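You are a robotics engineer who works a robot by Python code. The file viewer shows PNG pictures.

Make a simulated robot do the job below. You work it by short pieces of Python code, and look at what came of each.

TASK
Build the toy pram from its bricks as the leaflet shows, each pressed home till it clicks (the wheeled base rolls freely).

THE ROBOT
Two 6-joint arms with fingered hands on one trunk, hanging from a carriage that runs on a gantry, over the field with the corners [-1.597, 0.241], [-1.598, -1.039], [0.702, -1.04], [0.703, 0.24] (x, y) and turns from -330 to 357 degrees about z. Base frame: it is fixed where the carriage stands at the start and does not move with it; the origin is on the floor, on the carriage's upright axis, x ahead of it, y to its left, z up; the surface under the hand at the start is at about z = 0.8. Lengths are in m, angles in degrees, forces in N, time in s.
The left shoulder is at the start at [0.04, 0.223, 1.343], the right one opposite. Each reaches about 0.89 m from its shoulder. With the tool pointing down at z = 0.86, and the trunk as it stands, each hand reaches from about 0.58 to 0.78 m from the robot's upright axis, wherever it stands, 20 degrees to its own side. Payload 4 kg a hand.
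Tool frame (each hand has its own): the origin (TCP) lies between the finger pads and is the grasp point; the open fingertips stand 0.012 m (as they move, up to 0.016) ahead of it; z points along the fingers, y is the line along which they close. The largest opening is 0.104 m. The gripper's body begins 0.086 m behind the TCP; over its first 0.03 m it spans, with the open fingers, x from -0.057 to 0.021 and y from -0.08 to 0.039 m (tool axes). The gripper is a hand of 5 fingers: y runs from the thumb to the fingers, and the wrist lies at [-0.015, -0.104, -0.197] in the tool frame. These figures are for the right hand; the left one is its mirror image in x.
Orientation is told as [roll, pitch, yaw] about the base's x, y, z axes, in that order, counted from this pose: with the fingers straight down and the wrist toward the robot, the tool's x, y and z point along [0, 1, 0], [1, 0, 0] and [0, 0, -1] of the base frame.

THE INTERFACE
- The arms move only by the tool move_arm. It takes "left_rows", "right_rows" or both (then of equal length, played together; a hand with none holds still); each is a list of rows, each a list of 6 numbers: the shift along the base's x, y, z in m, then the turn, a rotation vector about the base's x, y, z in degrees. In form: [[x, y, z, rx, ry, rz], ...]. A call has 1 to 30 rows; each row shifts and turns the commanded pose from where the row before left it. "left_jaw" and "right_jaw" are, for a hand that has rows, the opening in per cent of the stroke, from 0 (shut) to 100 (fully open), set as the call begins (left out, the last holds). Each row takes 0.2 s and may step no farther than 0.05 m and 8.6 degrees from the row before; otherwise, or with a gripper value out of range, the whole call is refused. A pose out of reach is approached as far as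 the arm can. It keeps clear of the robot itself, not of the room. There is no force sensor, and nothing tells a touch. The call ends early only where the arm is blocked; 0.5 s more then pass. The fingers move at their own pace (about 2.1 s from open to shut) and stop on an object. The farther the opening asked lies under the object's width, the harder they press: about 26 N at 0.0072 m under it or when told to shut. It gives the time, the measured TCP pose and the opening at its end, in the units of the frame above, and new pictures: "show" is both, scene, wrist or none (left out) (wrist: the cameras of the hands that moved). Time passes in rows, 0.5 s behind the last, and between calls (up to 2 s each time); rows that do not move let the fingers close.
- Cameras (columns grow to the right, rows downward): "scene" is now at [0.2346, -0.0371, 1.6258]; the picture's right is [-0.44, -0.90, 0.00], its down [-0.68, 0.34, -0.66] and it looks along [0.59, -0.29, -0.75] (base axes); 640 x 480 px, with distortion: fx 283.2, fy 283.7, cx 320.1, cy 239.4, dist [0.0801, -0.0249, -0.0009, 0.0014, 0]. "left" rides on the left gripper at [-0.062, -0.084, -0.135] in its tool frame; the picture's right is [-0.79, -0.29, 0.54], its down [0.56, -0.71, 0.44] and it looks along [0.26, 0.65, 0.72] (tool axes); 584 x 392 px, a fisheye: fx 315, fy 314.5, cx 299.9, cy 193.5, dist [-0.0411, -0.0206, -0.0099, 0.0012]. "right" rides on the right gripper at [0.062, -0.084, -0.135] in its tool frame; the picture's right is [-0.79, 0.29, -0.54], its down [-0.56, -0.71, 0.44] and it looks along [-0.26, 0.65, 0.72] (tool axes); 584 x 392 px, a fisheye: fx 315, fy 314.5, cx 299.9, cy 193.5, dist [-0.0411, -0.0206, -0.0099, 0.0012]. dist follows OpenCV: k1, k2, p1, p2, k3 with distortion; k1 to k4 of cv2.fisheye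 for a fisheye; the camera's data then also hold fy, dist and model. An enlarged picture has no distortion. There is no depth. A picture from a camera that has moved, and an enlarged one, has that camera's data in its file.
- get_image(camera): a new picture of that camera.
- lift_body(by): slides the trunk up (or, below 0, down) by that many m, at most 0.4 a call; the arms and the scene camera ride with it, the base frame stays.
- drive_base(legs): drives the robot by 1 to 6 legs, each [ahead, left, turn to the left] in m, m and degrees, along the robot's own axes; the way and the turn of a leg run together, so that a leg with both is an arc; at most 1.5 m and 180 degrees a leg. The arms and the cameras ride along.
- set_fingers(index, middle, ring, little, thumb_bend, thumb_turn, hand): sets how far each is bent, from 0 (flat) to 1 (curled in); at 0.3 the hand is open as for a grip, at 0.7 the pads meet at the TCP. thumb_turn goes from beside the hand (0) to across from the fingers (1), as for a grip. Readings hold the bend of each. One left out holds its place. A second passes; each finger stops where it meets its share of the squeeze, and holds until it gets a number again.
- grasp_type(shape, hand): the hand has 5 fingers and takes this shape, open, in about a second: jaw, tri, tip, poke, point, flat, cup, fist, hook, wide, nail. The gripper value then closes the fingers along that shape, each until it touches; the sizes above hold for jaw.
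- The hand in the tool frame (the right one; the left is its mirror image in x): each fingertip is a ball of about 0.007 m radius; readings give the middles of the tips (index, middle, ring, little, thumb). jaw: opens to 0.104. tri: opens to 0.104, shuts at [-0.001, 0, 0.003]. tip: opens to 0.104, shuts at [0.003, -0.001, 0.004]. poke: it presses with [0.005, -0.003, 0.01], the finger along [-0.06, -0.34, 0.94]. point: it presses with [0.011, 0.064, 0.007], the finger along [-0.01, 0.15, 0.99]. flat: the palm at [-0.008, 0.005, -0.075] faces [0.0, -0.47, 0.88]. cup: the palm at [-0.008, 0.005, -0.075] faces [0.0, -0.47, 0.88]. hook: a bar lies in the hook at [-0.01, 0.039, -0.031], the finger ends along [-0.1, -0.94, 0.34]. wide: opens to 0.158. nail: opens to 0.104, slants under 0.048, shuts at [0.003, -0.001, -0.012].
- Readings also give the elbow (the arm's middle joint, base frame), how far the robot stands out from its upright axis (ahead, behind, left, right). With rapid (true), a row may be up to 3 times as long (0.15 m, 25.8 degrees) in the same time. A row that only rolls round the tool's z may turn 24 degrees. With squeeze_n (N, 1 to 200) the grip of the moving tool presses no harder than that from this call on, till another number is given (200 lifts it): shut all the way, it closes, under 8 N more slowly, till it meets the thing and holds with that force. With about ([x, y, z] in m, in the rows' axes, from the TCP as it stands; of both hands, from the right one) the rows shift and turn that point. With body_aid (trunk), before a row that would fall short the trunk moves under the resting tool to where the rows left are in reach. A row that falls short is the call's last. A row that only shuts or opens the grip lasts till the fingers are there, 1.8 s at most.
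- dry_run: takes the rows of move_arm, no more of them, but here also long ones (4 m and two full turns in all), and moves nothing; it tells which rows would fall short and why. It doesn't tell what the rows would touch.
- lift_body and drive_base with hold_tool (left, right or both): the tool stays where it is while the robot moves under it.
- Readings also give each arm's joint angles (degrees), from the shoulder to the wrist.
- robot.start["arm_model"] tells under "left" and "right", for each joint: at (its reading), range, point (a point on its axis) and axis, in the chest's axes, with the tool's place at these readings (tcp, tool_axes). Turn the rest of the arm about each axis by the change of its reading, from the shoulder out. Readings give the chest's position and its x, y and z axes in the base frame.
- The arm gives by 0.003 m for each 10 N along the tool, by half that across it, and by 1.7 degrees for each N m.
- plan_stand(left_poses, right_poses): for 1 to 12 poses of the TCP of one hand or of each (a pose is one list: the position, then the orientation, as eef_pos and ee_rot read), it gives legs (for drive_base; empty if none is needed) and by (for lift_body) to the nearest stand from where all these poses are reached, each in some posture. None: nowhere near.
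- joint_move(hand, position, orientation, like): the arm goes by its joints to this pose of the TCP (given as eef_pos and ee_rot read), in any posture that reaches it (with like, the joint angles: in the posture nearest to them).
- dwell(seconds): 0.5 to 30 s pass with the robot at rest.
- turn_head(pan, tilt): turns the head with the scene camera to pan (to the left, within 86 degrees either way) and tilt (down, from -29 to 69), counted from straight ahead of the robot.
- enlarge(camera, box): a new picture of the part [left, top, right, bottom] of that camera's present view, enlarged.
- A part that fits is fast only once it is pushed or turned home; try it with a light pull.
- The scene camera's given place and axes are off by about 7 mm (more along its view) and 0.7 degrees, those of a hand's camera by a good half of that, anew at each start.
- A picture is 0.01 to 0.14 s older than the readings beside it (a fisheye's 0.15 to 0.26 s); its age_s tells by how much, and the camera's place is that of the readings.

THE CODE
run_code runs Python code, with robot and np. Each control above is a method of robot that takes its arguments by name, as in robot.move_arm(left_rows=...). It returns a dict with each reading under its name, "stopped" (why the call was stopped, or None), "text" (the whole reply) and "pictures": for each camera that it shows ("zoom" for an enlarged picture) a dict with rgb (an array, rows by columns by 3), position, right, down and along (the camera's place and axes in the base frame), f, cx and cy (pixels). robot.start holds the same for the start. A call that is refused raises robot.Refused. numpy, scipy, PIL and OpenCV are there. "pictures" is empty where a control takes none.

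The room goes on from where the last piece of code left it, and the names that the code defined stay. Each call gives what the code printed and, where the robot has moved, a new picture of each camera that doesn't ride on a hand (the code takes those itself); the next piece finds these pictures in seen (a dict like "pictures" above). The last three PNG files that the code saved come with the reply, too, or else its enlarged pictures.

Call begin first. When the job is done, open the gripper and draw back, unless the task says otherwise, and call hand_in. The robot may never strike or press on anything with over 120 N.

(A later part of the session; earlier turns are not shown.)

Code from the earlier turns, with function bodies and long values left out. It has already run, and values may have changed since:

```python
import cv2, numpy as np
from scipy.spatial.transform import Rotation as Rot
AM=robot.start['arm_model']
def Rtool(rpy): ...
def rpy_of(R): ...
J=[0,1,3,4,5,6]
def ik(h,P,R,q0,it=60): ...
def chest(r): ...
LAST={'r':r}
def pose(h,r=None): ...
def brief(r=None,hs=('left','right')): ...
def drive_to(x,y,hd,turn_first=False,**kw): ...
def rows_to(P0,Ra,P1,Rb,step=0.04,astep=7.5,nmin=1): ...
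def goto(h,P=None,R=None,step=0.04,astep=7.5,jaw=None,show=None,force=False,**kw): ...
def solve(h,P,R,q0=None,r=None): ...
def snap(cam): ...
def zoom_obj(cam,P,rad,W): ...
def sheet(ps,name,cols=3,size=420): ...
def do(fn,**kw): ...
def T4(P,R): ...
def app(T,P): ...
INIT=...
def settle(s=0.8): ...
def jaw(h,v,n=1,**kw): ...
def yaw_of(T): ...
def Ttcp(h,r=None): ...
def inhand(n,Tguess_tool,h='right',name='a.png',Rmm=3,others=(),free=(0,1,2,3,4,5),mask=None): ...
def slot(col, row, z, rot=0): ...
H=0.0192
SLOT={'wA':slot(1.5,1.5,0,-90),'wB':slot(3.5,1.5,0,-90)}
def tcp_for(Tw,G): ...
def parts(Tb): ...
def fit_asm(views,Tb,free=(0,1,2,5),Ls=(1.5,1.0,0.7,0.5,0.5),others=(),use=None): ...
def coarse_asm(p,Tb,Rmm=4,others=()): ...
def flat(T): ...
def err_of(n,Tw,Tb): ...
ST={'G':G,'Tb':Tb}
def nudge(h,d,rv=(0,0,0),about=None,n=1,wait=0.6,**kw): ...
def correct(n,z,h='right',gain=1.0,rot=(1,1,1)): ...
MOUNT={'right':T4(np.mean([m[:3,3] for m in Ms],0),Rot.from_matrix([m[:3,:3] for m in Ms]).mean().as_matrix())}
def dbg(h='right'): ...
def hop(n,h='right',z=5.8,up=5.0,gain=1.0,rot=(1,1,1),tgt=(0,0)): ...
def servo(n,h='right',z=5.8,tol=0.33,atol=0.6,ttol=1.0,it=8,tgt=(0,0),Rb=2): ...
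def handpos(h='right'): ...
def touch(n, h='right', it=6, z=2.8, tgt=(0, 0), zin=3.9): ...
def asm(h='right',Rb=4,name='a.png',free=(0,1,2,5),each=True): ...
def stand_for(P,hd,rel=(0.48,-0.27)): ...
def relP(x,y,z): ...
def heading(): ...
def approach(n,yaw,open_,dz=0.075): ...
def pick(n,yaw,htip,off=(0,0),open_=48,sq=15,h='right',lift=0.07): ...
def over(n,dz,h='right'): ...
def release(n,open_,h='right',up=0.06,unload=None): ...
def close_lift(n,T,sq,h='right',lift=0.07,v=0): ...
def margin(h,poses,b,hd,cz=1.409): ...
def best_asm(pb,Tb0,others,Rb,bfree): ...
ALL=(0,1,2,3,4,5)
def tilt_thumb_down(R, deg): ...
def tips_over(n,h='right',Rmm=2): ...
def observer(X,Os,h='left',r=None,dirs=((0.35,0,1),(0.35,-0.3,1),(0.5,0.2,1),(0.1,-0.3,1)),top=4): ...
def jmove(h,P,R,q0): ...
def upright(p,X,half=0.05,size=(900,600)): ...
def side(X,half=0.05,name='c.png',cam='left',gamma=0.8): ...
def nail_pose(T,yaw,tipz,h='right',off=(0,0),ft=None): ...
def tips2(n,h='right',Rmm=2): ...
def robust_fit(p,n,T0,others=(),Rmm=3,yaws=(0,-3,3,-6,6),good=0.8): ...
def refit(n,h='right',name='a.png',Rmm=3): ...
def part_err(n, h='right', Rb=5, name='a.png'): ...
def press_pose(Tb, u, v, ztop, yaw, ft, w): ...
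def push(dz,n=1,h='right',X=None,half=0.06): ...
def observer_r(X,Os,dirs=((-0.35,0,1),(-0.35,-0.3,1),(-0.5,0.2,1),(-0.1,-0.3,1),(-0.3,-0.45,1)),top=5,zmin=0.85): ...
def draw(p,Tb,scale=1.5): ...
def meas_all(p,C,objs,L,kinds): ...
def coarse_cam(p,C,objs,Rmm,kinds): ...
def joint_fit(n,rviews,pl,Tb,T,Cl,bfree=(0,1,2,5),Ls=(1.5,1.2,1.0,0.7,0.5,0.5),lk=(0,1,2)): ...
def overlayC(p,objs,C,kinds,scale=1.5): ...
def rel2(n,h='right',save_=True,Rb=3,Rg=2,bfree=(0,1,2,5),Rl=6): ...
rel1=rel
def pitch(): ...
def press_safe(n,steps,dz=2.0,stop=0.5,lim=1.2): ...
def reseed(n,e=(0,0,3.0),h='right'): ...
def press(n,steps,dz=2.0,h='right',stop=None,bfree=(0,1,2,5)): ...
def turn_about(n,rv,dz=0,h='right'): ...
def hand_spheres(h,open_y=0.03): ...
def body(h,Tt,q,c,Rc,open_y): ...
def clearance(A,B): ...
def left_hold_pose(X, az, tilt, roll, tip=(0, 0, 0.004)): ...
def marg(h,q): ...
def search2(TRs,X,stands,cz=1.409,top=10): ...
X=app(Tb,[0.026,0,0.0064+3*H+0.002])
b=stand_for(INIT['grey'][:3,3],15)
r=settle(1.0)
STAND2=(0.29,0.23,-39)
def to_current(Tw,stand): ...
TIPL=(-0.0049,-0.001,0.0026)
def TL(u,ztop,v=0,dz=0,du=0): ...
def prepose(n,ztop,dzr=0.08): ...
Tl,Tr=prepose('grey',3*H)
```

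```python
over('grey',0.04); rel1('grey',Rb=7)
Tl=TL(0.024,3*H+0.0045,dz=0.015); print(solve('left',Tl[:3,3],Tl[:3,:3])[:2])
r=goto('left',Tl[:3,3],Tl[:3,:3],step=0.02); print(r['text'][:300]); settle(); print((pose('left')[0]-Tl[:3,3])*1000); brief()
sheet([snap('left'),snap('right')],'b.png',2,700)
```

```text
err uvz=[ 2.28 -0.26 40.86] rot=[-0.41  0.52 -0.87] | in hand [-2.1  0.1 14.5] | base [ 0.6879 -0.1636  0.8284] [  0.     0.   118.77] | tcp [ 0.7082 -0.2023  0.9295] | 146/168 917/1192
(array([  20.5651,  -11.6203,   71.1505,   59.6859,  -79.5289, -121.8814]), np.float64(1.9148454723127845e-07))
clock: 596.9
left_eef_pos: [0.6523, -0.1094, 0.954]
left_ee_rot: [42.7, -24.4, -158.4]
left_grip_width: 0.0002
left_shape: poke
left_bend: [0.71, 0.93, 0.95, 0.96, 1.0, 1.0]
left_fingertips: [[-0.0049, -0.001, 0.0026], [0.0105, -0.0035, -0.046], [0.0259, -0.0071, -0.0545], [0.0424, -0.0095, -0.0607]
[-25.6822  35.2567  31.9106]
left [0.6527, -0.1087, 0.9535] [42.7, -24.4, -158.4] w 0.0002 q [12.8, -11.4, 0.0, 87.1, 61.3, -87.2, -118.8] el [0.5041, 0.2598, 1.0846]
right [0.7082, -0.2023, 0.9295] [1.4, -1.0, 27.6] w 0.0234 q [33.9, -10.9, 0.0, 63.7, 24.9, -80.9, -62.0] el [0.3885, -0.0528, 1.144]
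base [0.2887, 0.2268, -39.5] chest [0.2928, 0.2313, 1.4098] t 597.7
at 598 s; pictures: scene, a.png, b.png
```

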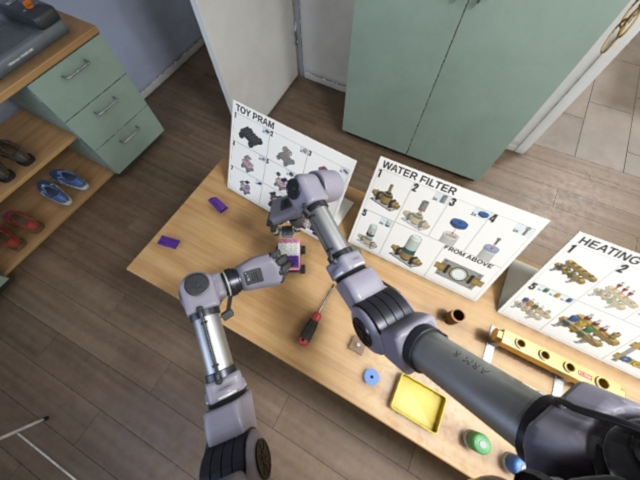

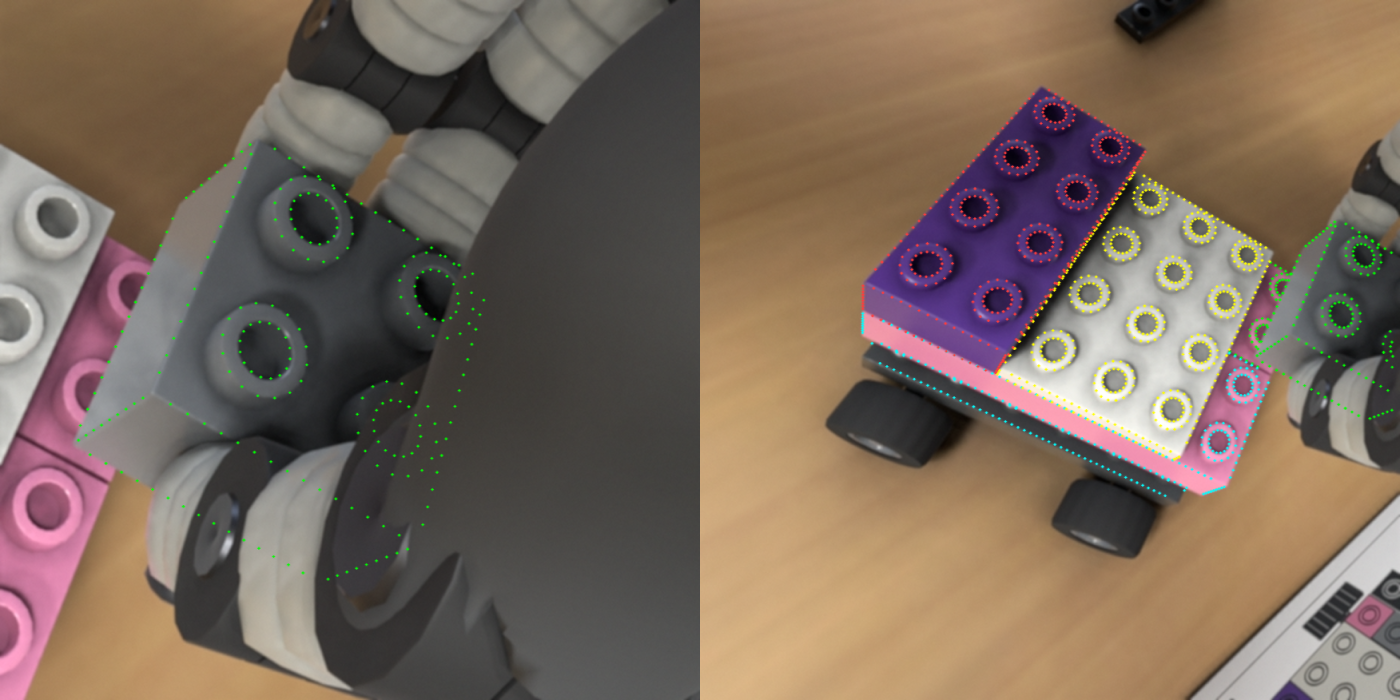

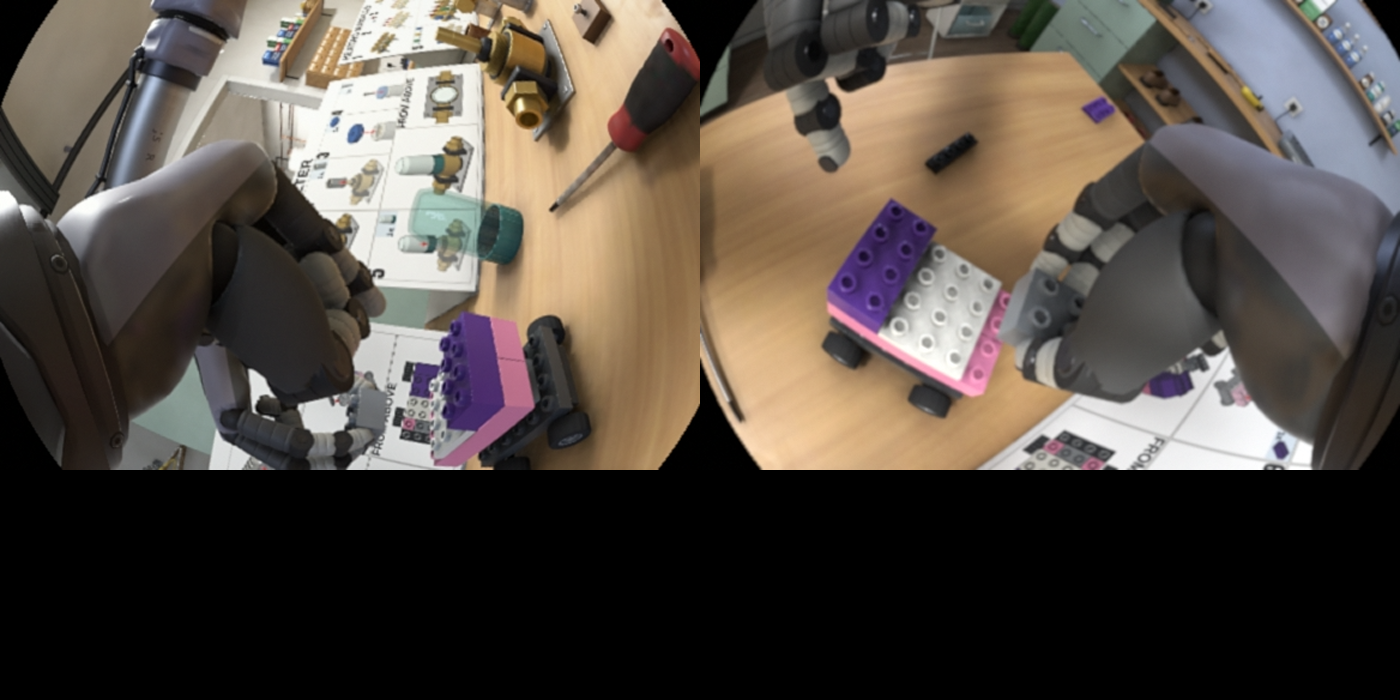

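```python
print(r['text'][-700:]); print(r['stopped'])
P0,Ra=pose('left'); rows=rows_to(P0,Ra,Tl[:3,3],Tl[:3,:3],0.02)
d=robot.dry_run(left_rows=rows); print(d['text'])
```

```text
right_grip_width: 0.0242
right_shape: tri
right_bend: [0.61, 0.61, 1.0, 1.0, 0.59, 1.0]
right_fingertips: [[0.0073, 0.018, 0.0045], [-0.0107, 0.0193, 0.0045], [-0.0267, -0.0053, -0.0662], [-0.043, -0.0081, -0.0694], [0.0005, -0.0228, 0.0027]]
right_joint angles: [33.9, -10.9, 0.0, 63.7, 24.9, -80.9, -62.0]
right_elbow: [0.3885, -0.0528, 1.144]
left joints allow a turn about the tool's z of: [0.0, -30.0]
trunk travel left (down, up): [-0.582, 0.218]
robot x, y, heading: [0.2887, 0.2268, -39.5]
stands out: [0.663, 0.094, 0.288, 0.288]
chest position: [0.2928, 0.2314, 1.4098]
chest axes: [[0.7726, -0.6349, -0.0001], [0.6349, 0.7726, 0.0001], [0.0001, -0.0001, 1.0]]
head pan, tilt: [-22.0, 66.0]
None
left hand would fall short: row 1, 2, 3 (row 1: the arm would meet the robot's body; short by 0.018 m and 2.0 degrees; another posture of the arm reaches the last pose; with body_aid the robot looks for a place from which the rows are in reach)
left fingertips at the last pose, as now bent (base frame): [[0.677, -0.143, 0.916], [0.688, -0.115, 0.959], [0.7, -0.118, 0.972], [0.712, -0.122, 0.985], [0.678, -0.111, 0.946]]
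at 598 s; pictures: scene
```

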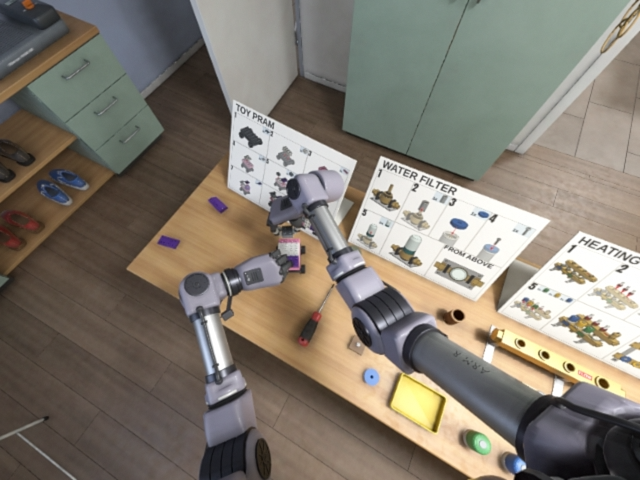

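```python
def lims(h):
    a=np.array([AM[h]['range'][j] for j in J],float); a[1,0]=-11.6; return a[:,0],a[:,1]
def marg(h,q):
    lo,hi=lims(h); m=np.minimum(q-lo,hi-q); m[1]*=3; return min(m.min(),q[2]-30,abs(q[4])-12)
def search2(TRs,Xs,stands,cz=1.409,top=12):
    out=[]
    for (bx,by,hd) in stands:
        Rc=Rot.from_euler('z',hd,degrees=True).as_matrix(); c=np.array([bx,by,cz]); RB=[]; mr=99
        for Tr in TRs:
            qr,e=ik('right',Rc.T@(Tr[:3,3]-c),Rc.T@Tr[:3,:3],np.array([15,0,80,45,-80,-60.]),60)
            if e>1e-3: mr=-1; break
            mr=min(mr,marg('right',qr)); RB.append(body('right',Tr,qr,c,Rc,0.035))
        if mr<3: continue
        for az in(-130,-115,-100,-85):
            for tilt in(45,55,62):
                for roll in(-70,-50,-30,0):
                    ml=99;cl=1
                    for X in Xs:
                        Tl=left_hold_pose(X,az,tilt,roll,TIPL)
                        ql,e=ik('left',Rc.T@(Tl[:3,3]-c),Rc.T@Tl[:3,:3],np.array([20,-8,70,60,-80,-120.]),40)
                        if e>1e-3: ml=-1; break
                        LB=body('left',Tl,ql,c,Rc,0.008); cl=min(cl,min(clearance(LB,b) for b in RB)); ml=min(ml,marg('left',ql))
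                    if ml<0: continue
                    out.append((min(mr,ml,12)+min(cl,0.035)*400-0.15*tilt,(bx,by,hd),(az,tilt,roll),round(mr,1),round(ml,1),round(cl,3),qr.round(0),ql.round(0)))
    out.sort(key=lambda a:-a[0])
    for a in out[:top]: print(round(a[0],1),*a[1:])
    return out
Tb=ST['Tb']; yv=yaw_of(Tb)-90
TRs=[T4(app(Tb,[-0.047,0,0.0064+2*H+0.015+dz]),Rtool([0,0,yv])) for dz in(0,0.05)]
Xs=[app(Tb,[0.024,0,0.0064+3*H+0.002+dz]) for dz in (0,0.04)]
out=search2(TRs,Xs,[(x,0.23,hd) for x in(0.26,0.29,0.33,0.37) for hd in(-32,-35,-38,-41)])
```

```text
12.7 (0.26, 0.23, -35) (-85, 62, -50) 9.0 8.5 0.034 [ 37.  -9.  61.  25. -79. -60.] [  22.   -9.   63.   81.  -73. -137.]
12.6 (0.26, 0.23, -35) (-85, 62, -30) 9.0 10.3 0.032 [ 37.  -9.  61.  25. -79. -60.] [  19.   -8.   64.   91.  -65. -127.]
9.9 (0.33, 0.23, -38) (-100, 62, -50) 9.5 5.5 0.034 [ 27.  -8.  77.  25. -87. -61.] [  21.  -10.   65.   79.  -85. -136.]
9.8 (0.33, 0.23, -38) (-100, 62, -30) 9.5 8.6 0.026 [ 27.  -8.  77.  25. -87. -61.] [  17.   -9.   66.   88.  -77. -124.]
9.8 (0.26, 0.23, -35) (-85, 62, 0) 9.0 5.4 0.034 [ 37.  -9.  61.  25. -79. -60.] [  12.  -10.   68.  101.  -50. -111.]
9.0 (0.29, 0.23, -35) (-100, 62, 0) 12.9 9.0 0.023 [ 31.  -7.  70.  26. -83. -60.] [  17.   -9.   61.   98.  -64. -108.]
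8.4 (0.29, 0.23, -38) (-100, 62, -70) 3.7 6.9 0.039 [ 34. -10.  66.  24. -82. -62.] [  30.   -8.   56.   71.  -92. -151.]
8.2 (0.26, 0.23, -35) (-100, 55, 0) 9.0 10.2 0.018 [ 37.  -9.  61.  25. -79. -60.] [ 20.  -8.  63.  88. -62. -99.]
8.1 (0.29, 0.23, -38) (-85, 62, 0) 3.7 4.1 0.034 [ 34. -10.  66.  24. -82. -62.] [   6.  -10.   76.  100.  -48. -110.]
8.1 (0.29, 0.23, -38) (-100, 55, -70) 3.7 3.6 0.032 [ 34. -10.  66.  24. -82. -62.] [  30.  -10.   60.   64.  -93. -144.]
7.9 (0.29, 0.23, -38) (-85, 62, -50) 3.7 8.2 0.034 [ 34. -10.  66.  24. -82. -62.] [  15.   -9.   74.   80.  -72. -133.]
7.5 (0.26, 0.23, -35) (-85, 62, -70) 9.0 2.8 0.037 [ 37.  -9.  61.  25. -79. -60.] [  25.  -11.   65.   69.  -81. -146.]
at 598 s; pictures: none, as the robot has not moved
```

```python
STAND2=(0.262,0.23,-35.3)
def TL(u,ztop,v=0,dz=0,du=0): return left_hold_pose(app(ST['Tb'],[u+du,v,0.0064+ztop+dz-0.0024]),-87,60,-42,TIPL)
goto('right',pose('right')[0]+[0,0,0.02])
P0,Ra=pose('left'); goto('left',P0+[0.0,0.04,0.0],TL(0,0)[:3,:3],step=0.02); brief(hs=['left'])
drive_to(*STAND2); settle(); brief()
over('grey',0.04); rel1('grey',Rb=7,save_=False)
Tl=TL(0.024,3*H+0.0045,dz=0.015); print(solve('left',Tl[:3,3],Tl[:3,:3])[:2])
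P0,Ra=pose('left'); d=robot.dry_run(left_rows=rows_to(P0,Ra,Tl[:3,3],Tl[:3,:3],0.02)); print(d['text'])
```

```text
left [0.6531, -0.0702, 0.953] [49.2, -40.0, -147.8] w 0.0002 q [0.9, -3.7, 0.0, 92.9, 84.2, -71.5, -121.1] el [0.4797, 0.3369, 1.0629]
base [0.2887, 0.2268, -39.5] chest [0.2927, 0.2312, 1.4098] t 599.6
left [0.6471, -0.0398, 0.9524] [49.2, -40.0, -143.7] w 0.0002 q [1.0, -3.7, 0.0, 92.8, 84.3, -71.6, -121.2] el [0.4444, 0.3563, 1.065]
right [0.7121, -0.1673, 0.9485] [1.3, -0.6, 31.8] w 0.0234 q [33.9, -11.5, 0.0, 67.4, 23.7, -84.3, -60.2] el [0.3838, -0.0367, 1.1455]
base [0.2654, 0.2326, -35.3] chest [0.2653, 0.2337, 1.4089] t 601.7
err uvz=[-1.1 -0.9 39.8] rot=[ 0.39 -1.35  0.33] | in hand [-2.   0.2 14.9] | base [ 0.6879 -0.1629  0.8286] [  0.     0.   118.84] | tcp [ 0.7092 -0.2043  0.9281] | 146/159 913/1182
(array([  24.2027,   -8.1498,   54.6072,   85.505 ,  -70.9632, -136.6908]), np.float64(1.087696299384651e-06))
every row is in reach
left fingertips at the last pose, as now bent (base frame): [[0.677, -0.143, 0.916], [0.688, -0.103, 0.948], [0.702, -0.099, 0.959], [0.715, -0.098, 0.97], [0.675, -0.104, 0.936]]
at 604 s; pictures: scene, 1400_zoom.png, 1401_zoom.png
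```

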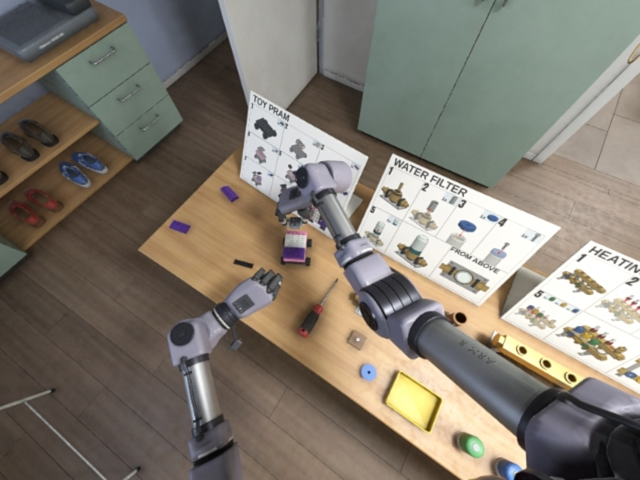

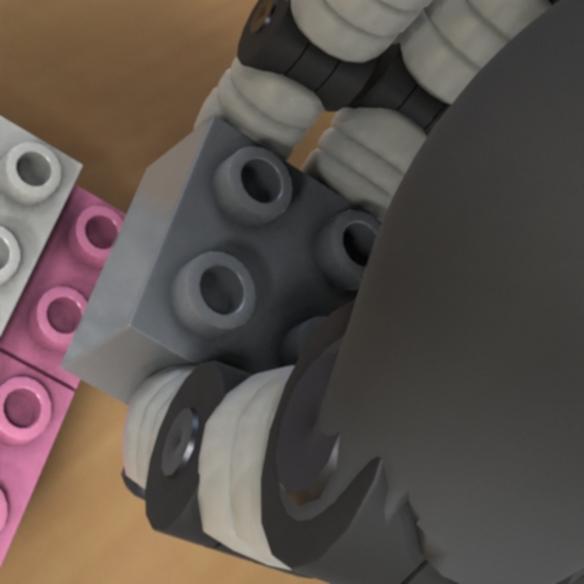

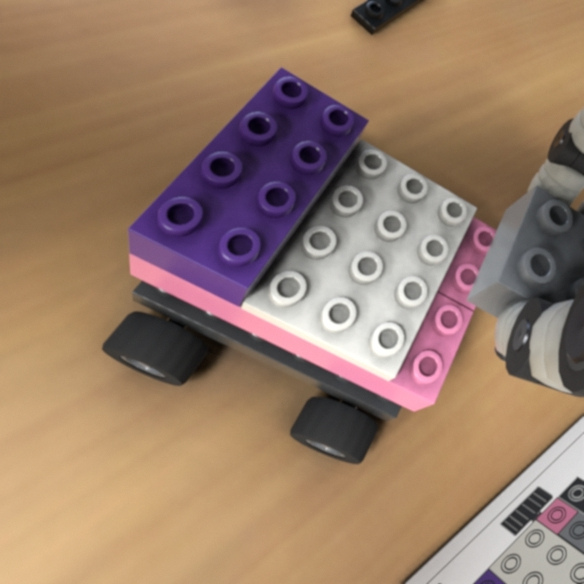

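```python
s=hand_spheres('left',0.008); Pw=app(TL(0.024,3*H),s[:,:3]); print('lowest',(Pw[:,2]-s[:,3]).round(3))
if (Pw[:,2]-s[:,3]).min()>0.84:
    goto('left',Tl[:3,3]+[0,0,0.015],Tl[:3,:3],step=0.02); goto('left',Tl[:3,3],Tl[:3,:3],step=0.01); settle(); print((pose('left')[0]-Tl[:3,3])*1000)
    sheet([snap('left'),snap('right')],'b.png',2,700)
    zoom_obj('right',app(ST['Tb'],[0.024,0,0.07]),0.05,snap('right'))
    side(app(ST['Tb'],[0.0,0,0.06]),0.05);
```

```text
lowest [0.89  0.914 0.933 0.946 0.9   0.924 0.944 0.956 0.949 0.963 0.929 0.96  0.975 0.94  0.884 0.892 0.899 0.906 0.935 0.92  0.9   0.911 0.955 0.94
 0.92  0.932 0.899 0.884 0.851 0.887]
[ 0.14    0.9736 -0.6543]
at 607 s; pictures: scene, b.png, c.png
```

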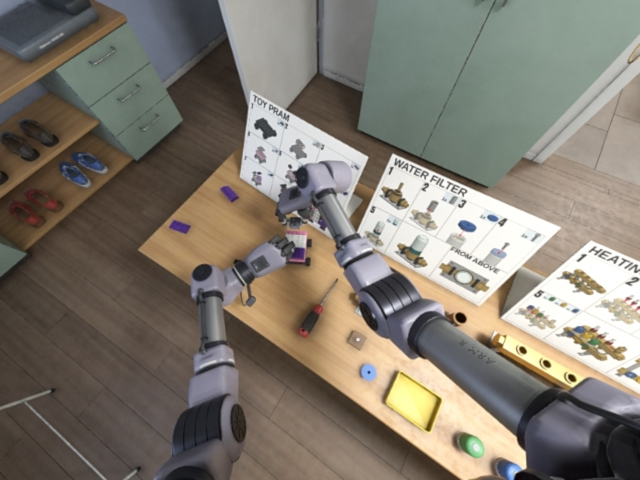

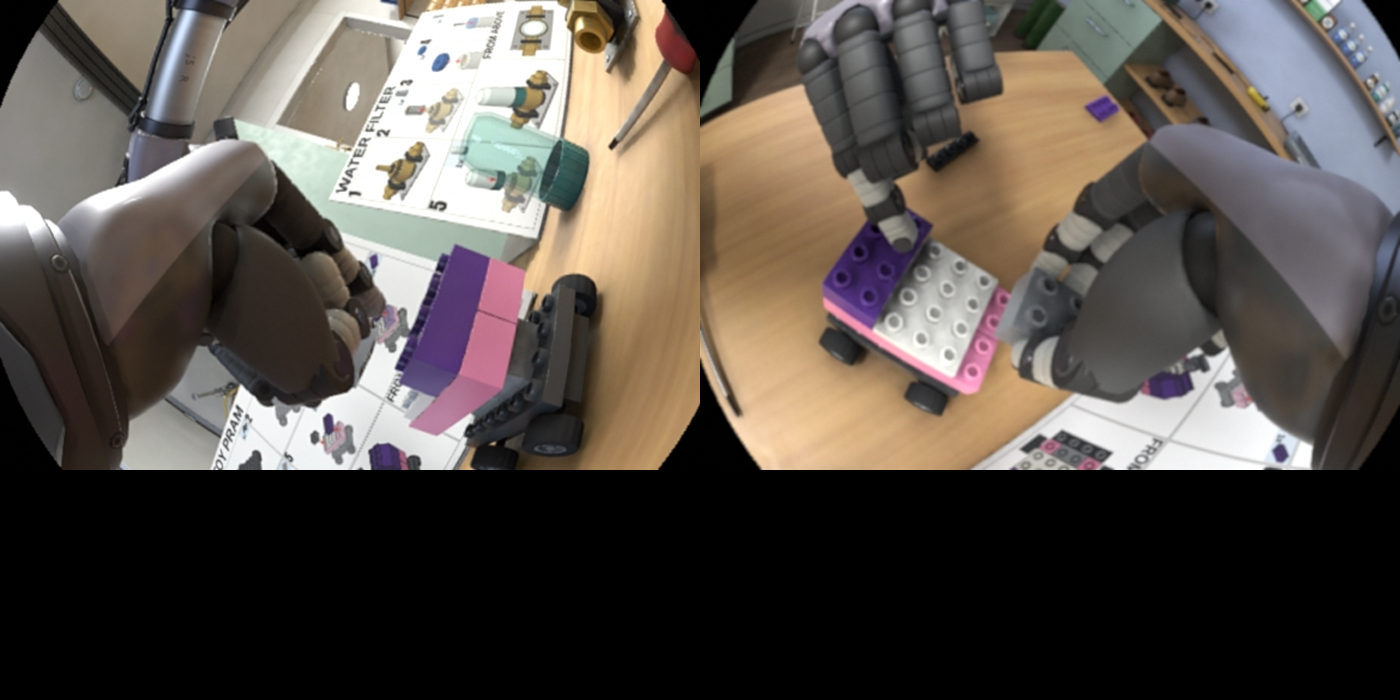

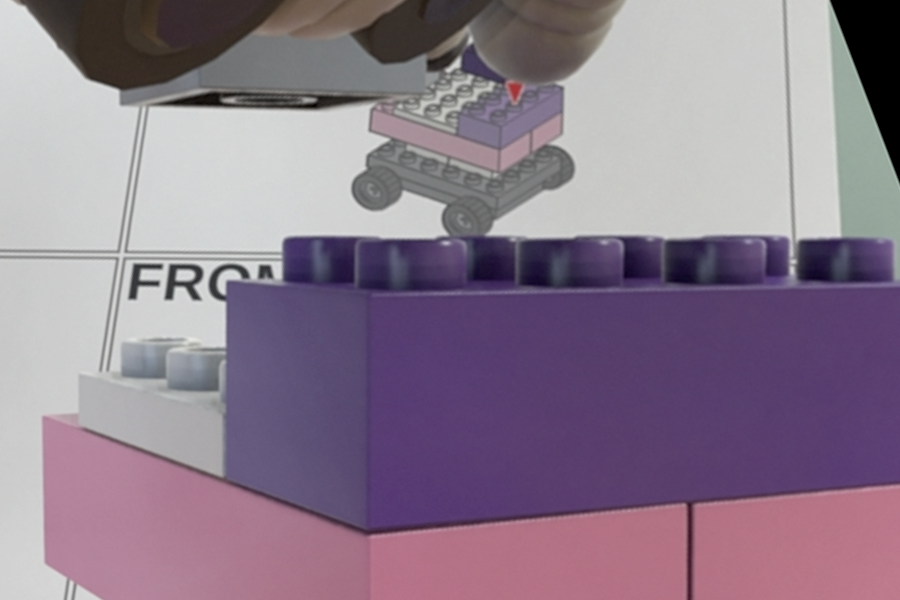

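```python
def lpush(dz):
    a=pose('left')[0]; r=nudge('left',[0,0,-dz/1000],n=max(1,int(abs(dz)/3))); print('left cmd',dz,'moved',((pose('left')[0]-a)*1000).round(1),np.array(r['left_fingertips'])[0]*1000,r['left_bend'][0])
lpush(11); lpush(4); lpush(4)
rel1('grey',Rb=5,bfree=ALL)
side(app(ST['Tb'],[0.0,0,0.05]),0.055);
```

```text
left cmd 11 moved [ -0.8  -0.1 -10.9] [-4.9 -1.   2.6] 0.71
left cmd 4 moved [ 1.  -0.9 -5. ] [-5.1  0.7  3.3] 0.71
left cmd 4 moved [ 0.9 -1.4 -1.7] [-5.   0.4  3.4] 0.71
err uvz=[ 1.5  -1.   39.88] rot=[ 0.41 -1.37  0.16] | in hand [-2.   0.1 14.8] | base [ 0.6892 -0.1656  0.8287] [  0.01   0.05 118.84] | tcp [ 0.7095 -0.204   0.9269] | 146/158 820/1098
at 611 s; pictures: scene, a.png, c.png
```

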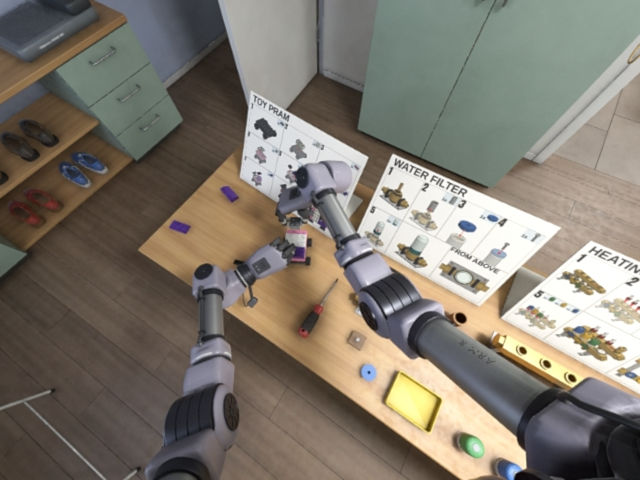

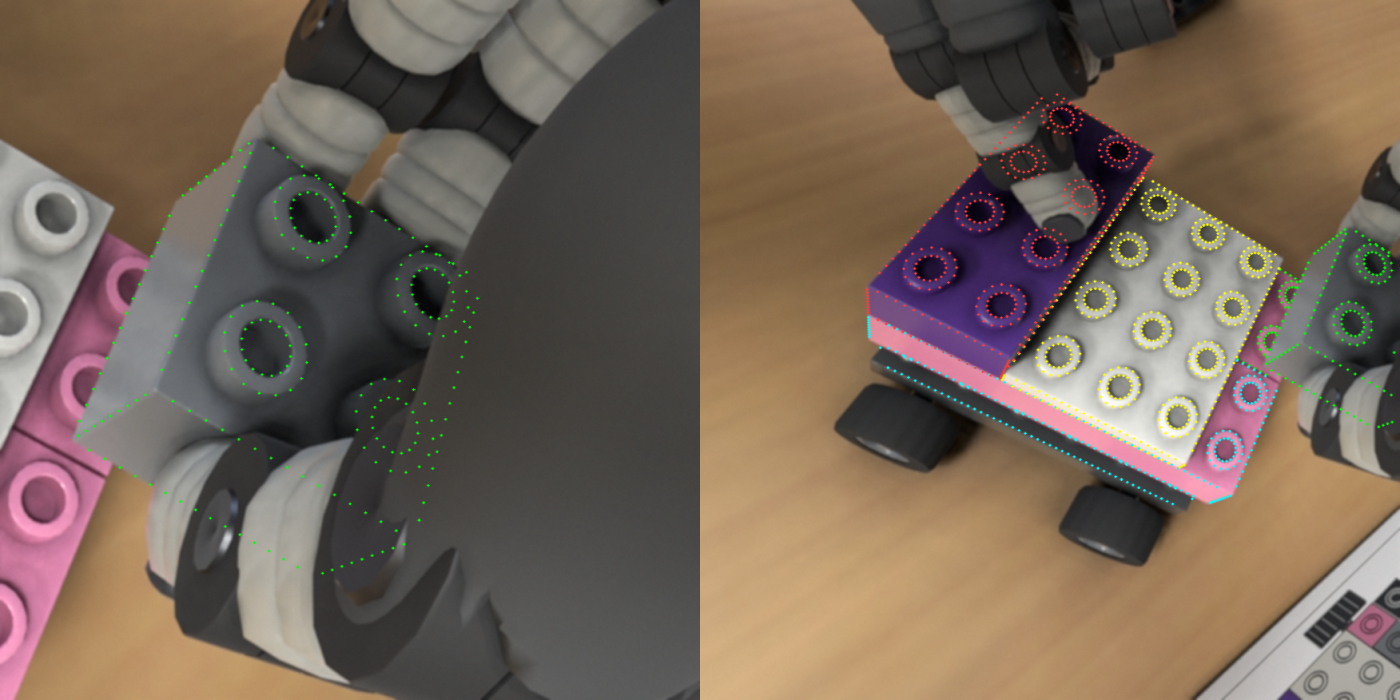

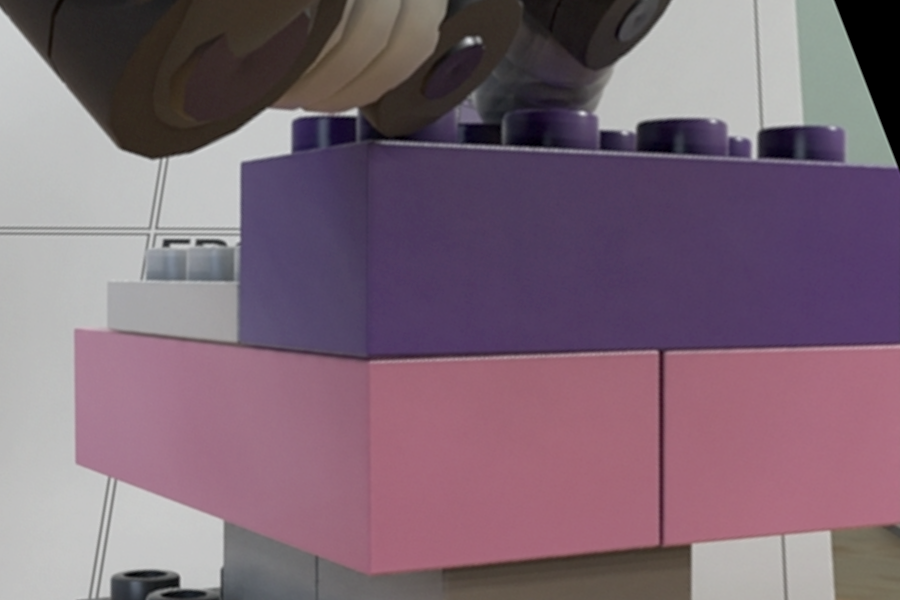

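```python
lpush(2)
rel=rel1
rel('grey',Rb=4,Rg=0,save_=False)
hop('grey',z=9.5,up=0,tgt=(-1.2,0)); rel('grey',Rb=2,Rg=0)
ST.pop('zc',None)
print(touch('grey',it=4,zin=3.9,tgt=(-0.2,0)))
```

```text
left cmd 2 moved [-0.9  0.8 -1. ] [-5.2  1.5  3.1] 0.71
err uvz=[ 1.2  -1.15 40.21] rot=[ 0.16 -0.38  0.44] | in hand [-2.3  0.1 14.6] | base [ 0.6892 -0.1659  0.8288] [  0.     0.   118.84] | tcp [ 0.7098 -0.2041  0.927 ] | 149/165 828/1077
err uvz=[-0.18  0.46  9.9 ] rot=[ 0.11  0.2  -0.07] | in hand [-2.2 -0.  14.5] | base [ 0.6887 -0.1658  0.8288] [  0.     0.   118.72] | tcp [ 0.7106 -0.2066  0.8981] | 145/166 722/1000
err uvz=[-0.35  0.06  3.15] rot=[-0.15  1.26 -0.85] | in hand [-2.4  0.1 14.6] | base [ 0.6887 -0.1656  0.8292] [  0.     0.   118.85] | tcp [ 0.7101 -0.2072  0.8904] | 133/155 736/994
True
at 619 s; pictures: scene, a.png
```

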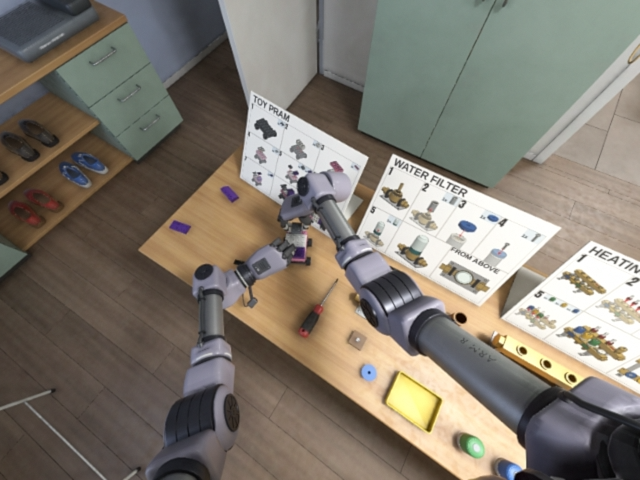

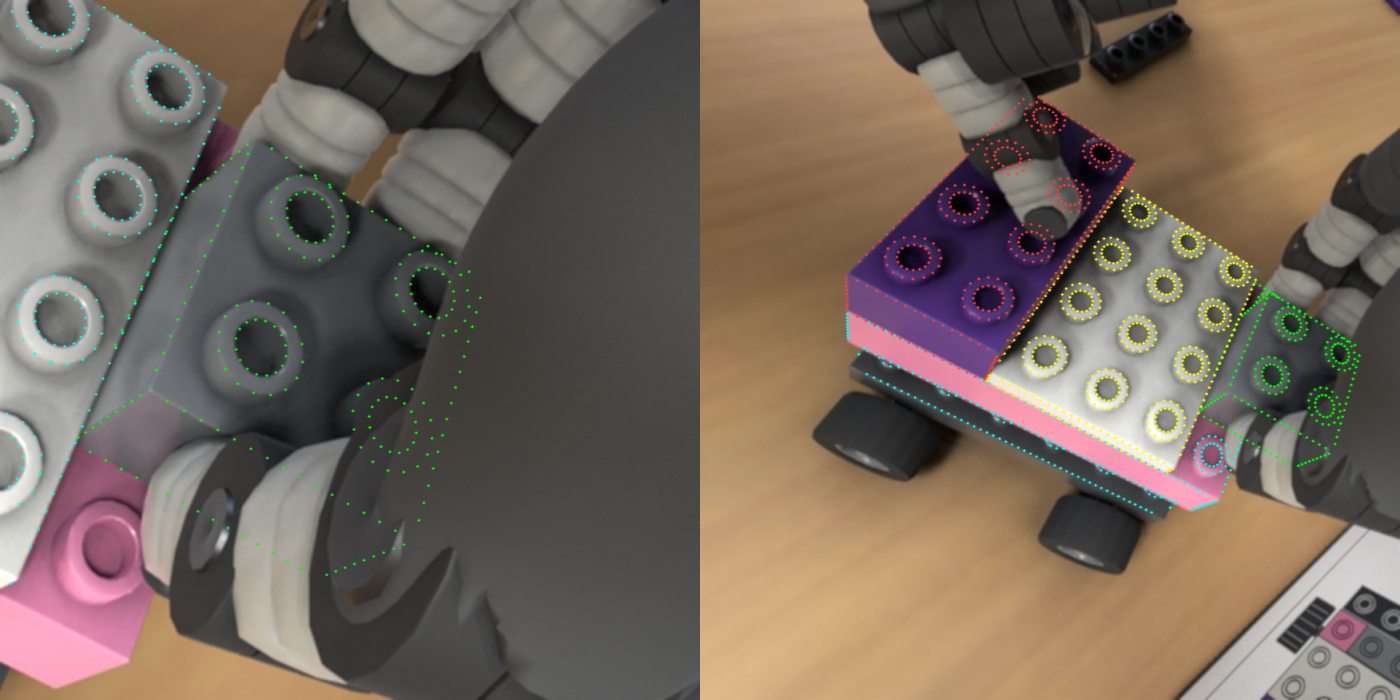

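```python
jaw('right',0,2,squeeze_n=18)
def press(n,steps,dz=2.0,h='right',stop=None,bfree=(0,1,2,5),tied=False):
    for i in range(steps):
        e=ST['e'].copy(); nudge(h,[0,0,-dz/1000]); ST['zc']=ST.get('zc',ST['e'][2])-dz
        if tied: reseed(n,(0,0,max(e[2]-0.4,0)),h)
        print('zc %.1f'%ST['zc'],end=' '); e=rel(n,h,save_=True,Rb=1.6 if tied else 3.5,Rg=0 if tied else 1.6,bfree=bfree)
        if stop is not None and e[2]<stop: break
press_safe('grey',4,dz=1.5,stop=0.3)
```

```text
zc 1.3 err uvz=[-0.72 -0.63  1.94] rot=[-0.33  0.47 -0.26] | in hand [-2.6  0.4 14.6] | base [ 0.6886 -0.1662  0.8285] [ -0.02   0.16 118.8 ] | tcp [ 0.7117 -0.2074  0.8898] | 136/160 741/983
zc -0.2 err uvz=[-0.79 -0.6   1.64] rot=[-0.48 -0.3  -0.18] | in hand [-2.5  0.4 14.4] | base [ 0.6893 -0.1653  0.8282] [ -0.04   0.07 118.81] | tcp [ 0.712  -0.2071  0.8891] | 133/155 734/991
zc -1.7 err uvz=[-0.23 -0.37  0.16] rot=[-0.51 -0.61 -0.1 ] | in hand [-2.1  0.1 14. ] | base [ 0.688  -0.1654  0.8276] [  0.09   0.14 118.76] | tcp [ 0.7109 -0.2064  0.8889] | 116/139 726/1009
at 623 s; pictures: scene, a.png
```

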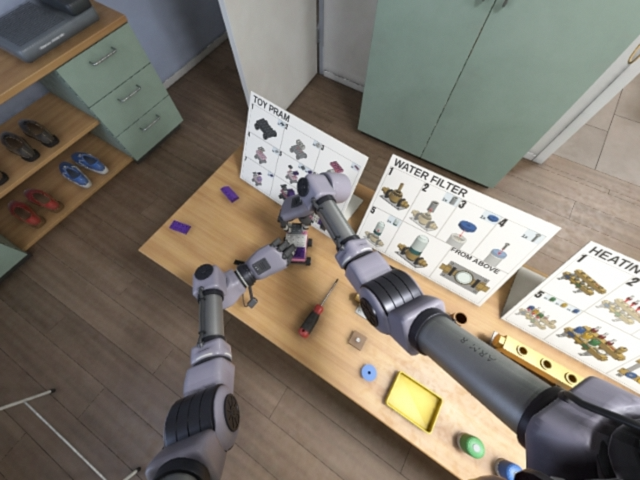

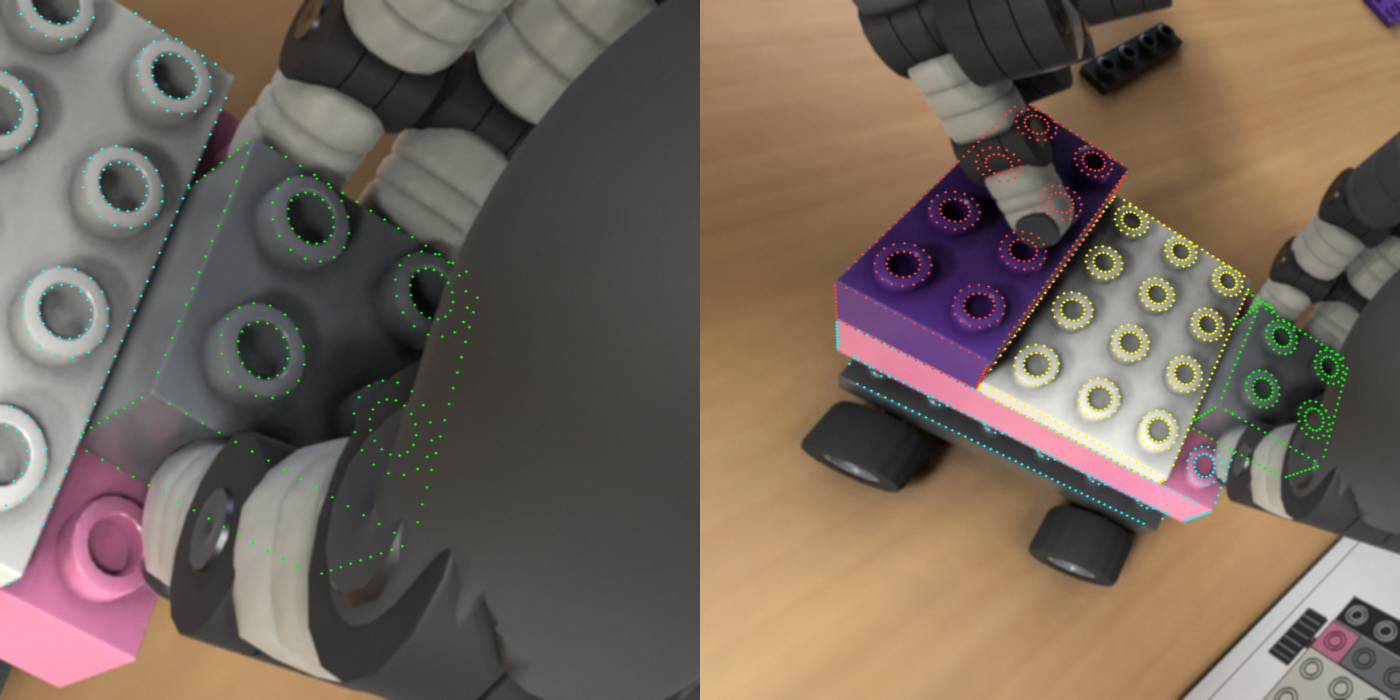

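```python
press_safe('grey',2,dz=1.6,stop=-5,lim=0.9)
```

```text
zc -3.3 err uvz=[-0.11  0.1   0.05] rot=[-0.06 -0.66 -0.17] | in hand [-1.9 -0.4 13.5] | base [ 0.6887 -0.1673  0.8283] [ -0.02   0.06 118.64] | tcp [ 0.7106 -0.2078  0.8873] | 114/140 734/969
zc -4.9 err uvz=[-0.2   0.   -0.31] rot=[ 0.16 -0.76 -0.17] | in hand [-1.9 -0.1 13.6] | base [ 0.6905 -0.166   0.8278] [  0.03   0.27 118.65] | tcp [ 0.7132 -0.2074  0.887 ] | 117/139 718/972
at 626 s; pictures: scene, a.png
```

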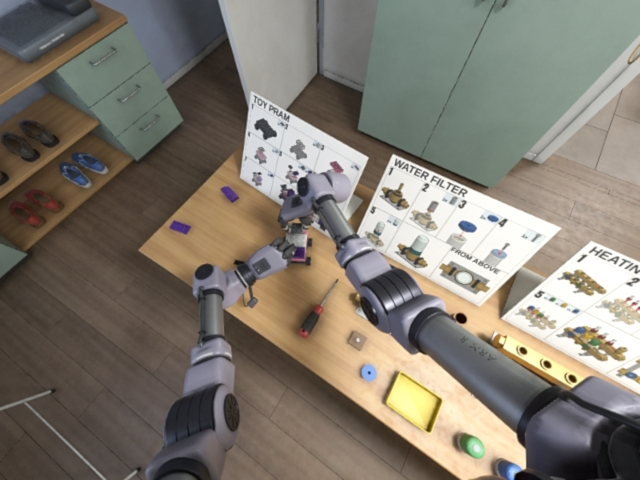

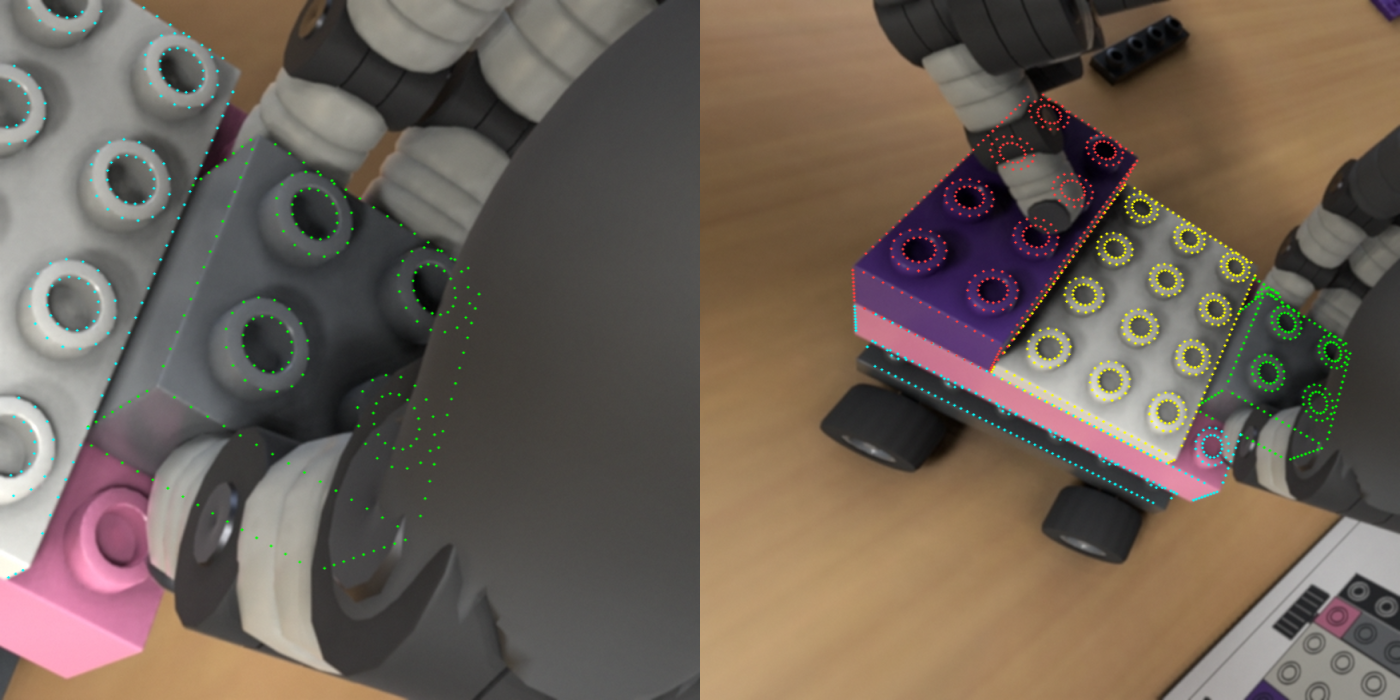

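```python
release('grey',48,up=0.04)
goto('right',app(ST['Tb'],[-0.058,0,0.105])); settle()
ST['ez']=0; part_err('grey',Rb=5)
```

```text
grey uvz=[0.16 0.02 0.17] rot=[-0.34  0.05 -0.03] base [ 0.6897 -0.1663  0.8289] 118.41 | 183/203 808/1007
at 633 s; pictures: scene, a.png
```

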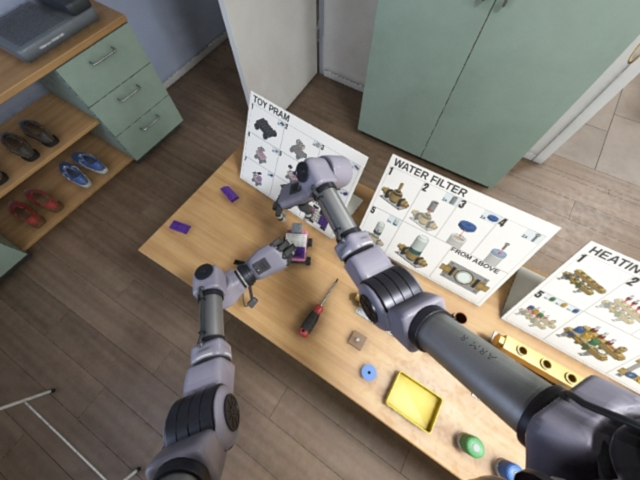

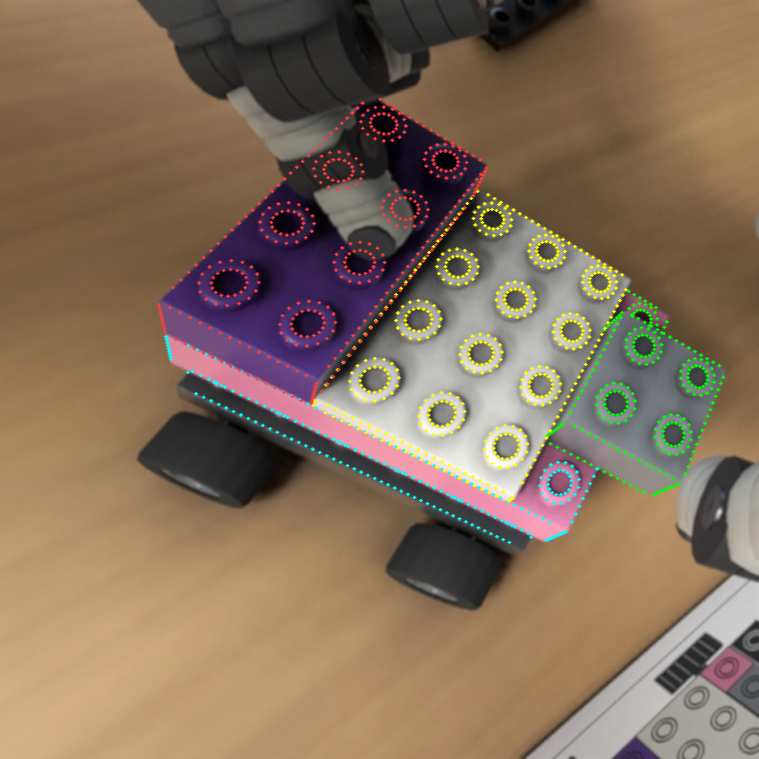

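```python
nudge('left',[0,0,0.025],n=5)
goto('left',pose('left')[0]+[-0.02,0.09,0.03],step=0.02)
goto('right',pose('right')[0]+[-0.01,0,0.03]); settle(0.5); asm(each=False,name=None)
b=stand_for(INIT['slope'][:3,3],-10,(0.48,-0.33)); print(b)
drive_to(b[0],b[1],-10,turn_first=True); brief()
goto('right',relP(0.50,-0.28,0.96),[0,0,10],jaw=76)
T=approach('slope',-15.3,76)
```

```text
asm p=[ 0.6875 -0.1651  0.828 ] rpy=[  0.     0.   118.48] {'n': 1303, 'inl': 1064, 'med': 0.104}
[0.6021 0.1877]
left [1.0804, 0.0848, 0.9544] [49.0, -40.0, -123.7] w 0.0002 q [6.2, -3.0, 0.0, 87.1, 85.2, -75.5, -121.7] el [0.7504, 0.3634, 1.0701]
right [1.1957, -0.0464, 0.9644] [1.4, -0.4, 51.9] w 0.0503 q [37.7, -6.7, 0.0, 64.5, 27.3, -83.7, -57.8] el [0.84, -0.05, 1.1566]
base [0.6084, 0.1839, -11.2] chest [0.6072, 0.1829, 1.4086] t 642.6
slope p=[ 1.0189 -0.2234  0.8038] rpy=[  0.     0.   -15.58] {'n': 267, 'nvis': 323, 'inl': 258, 'med': 0.04208754509147269}
at 647 s; pictures: scene, a.png
```

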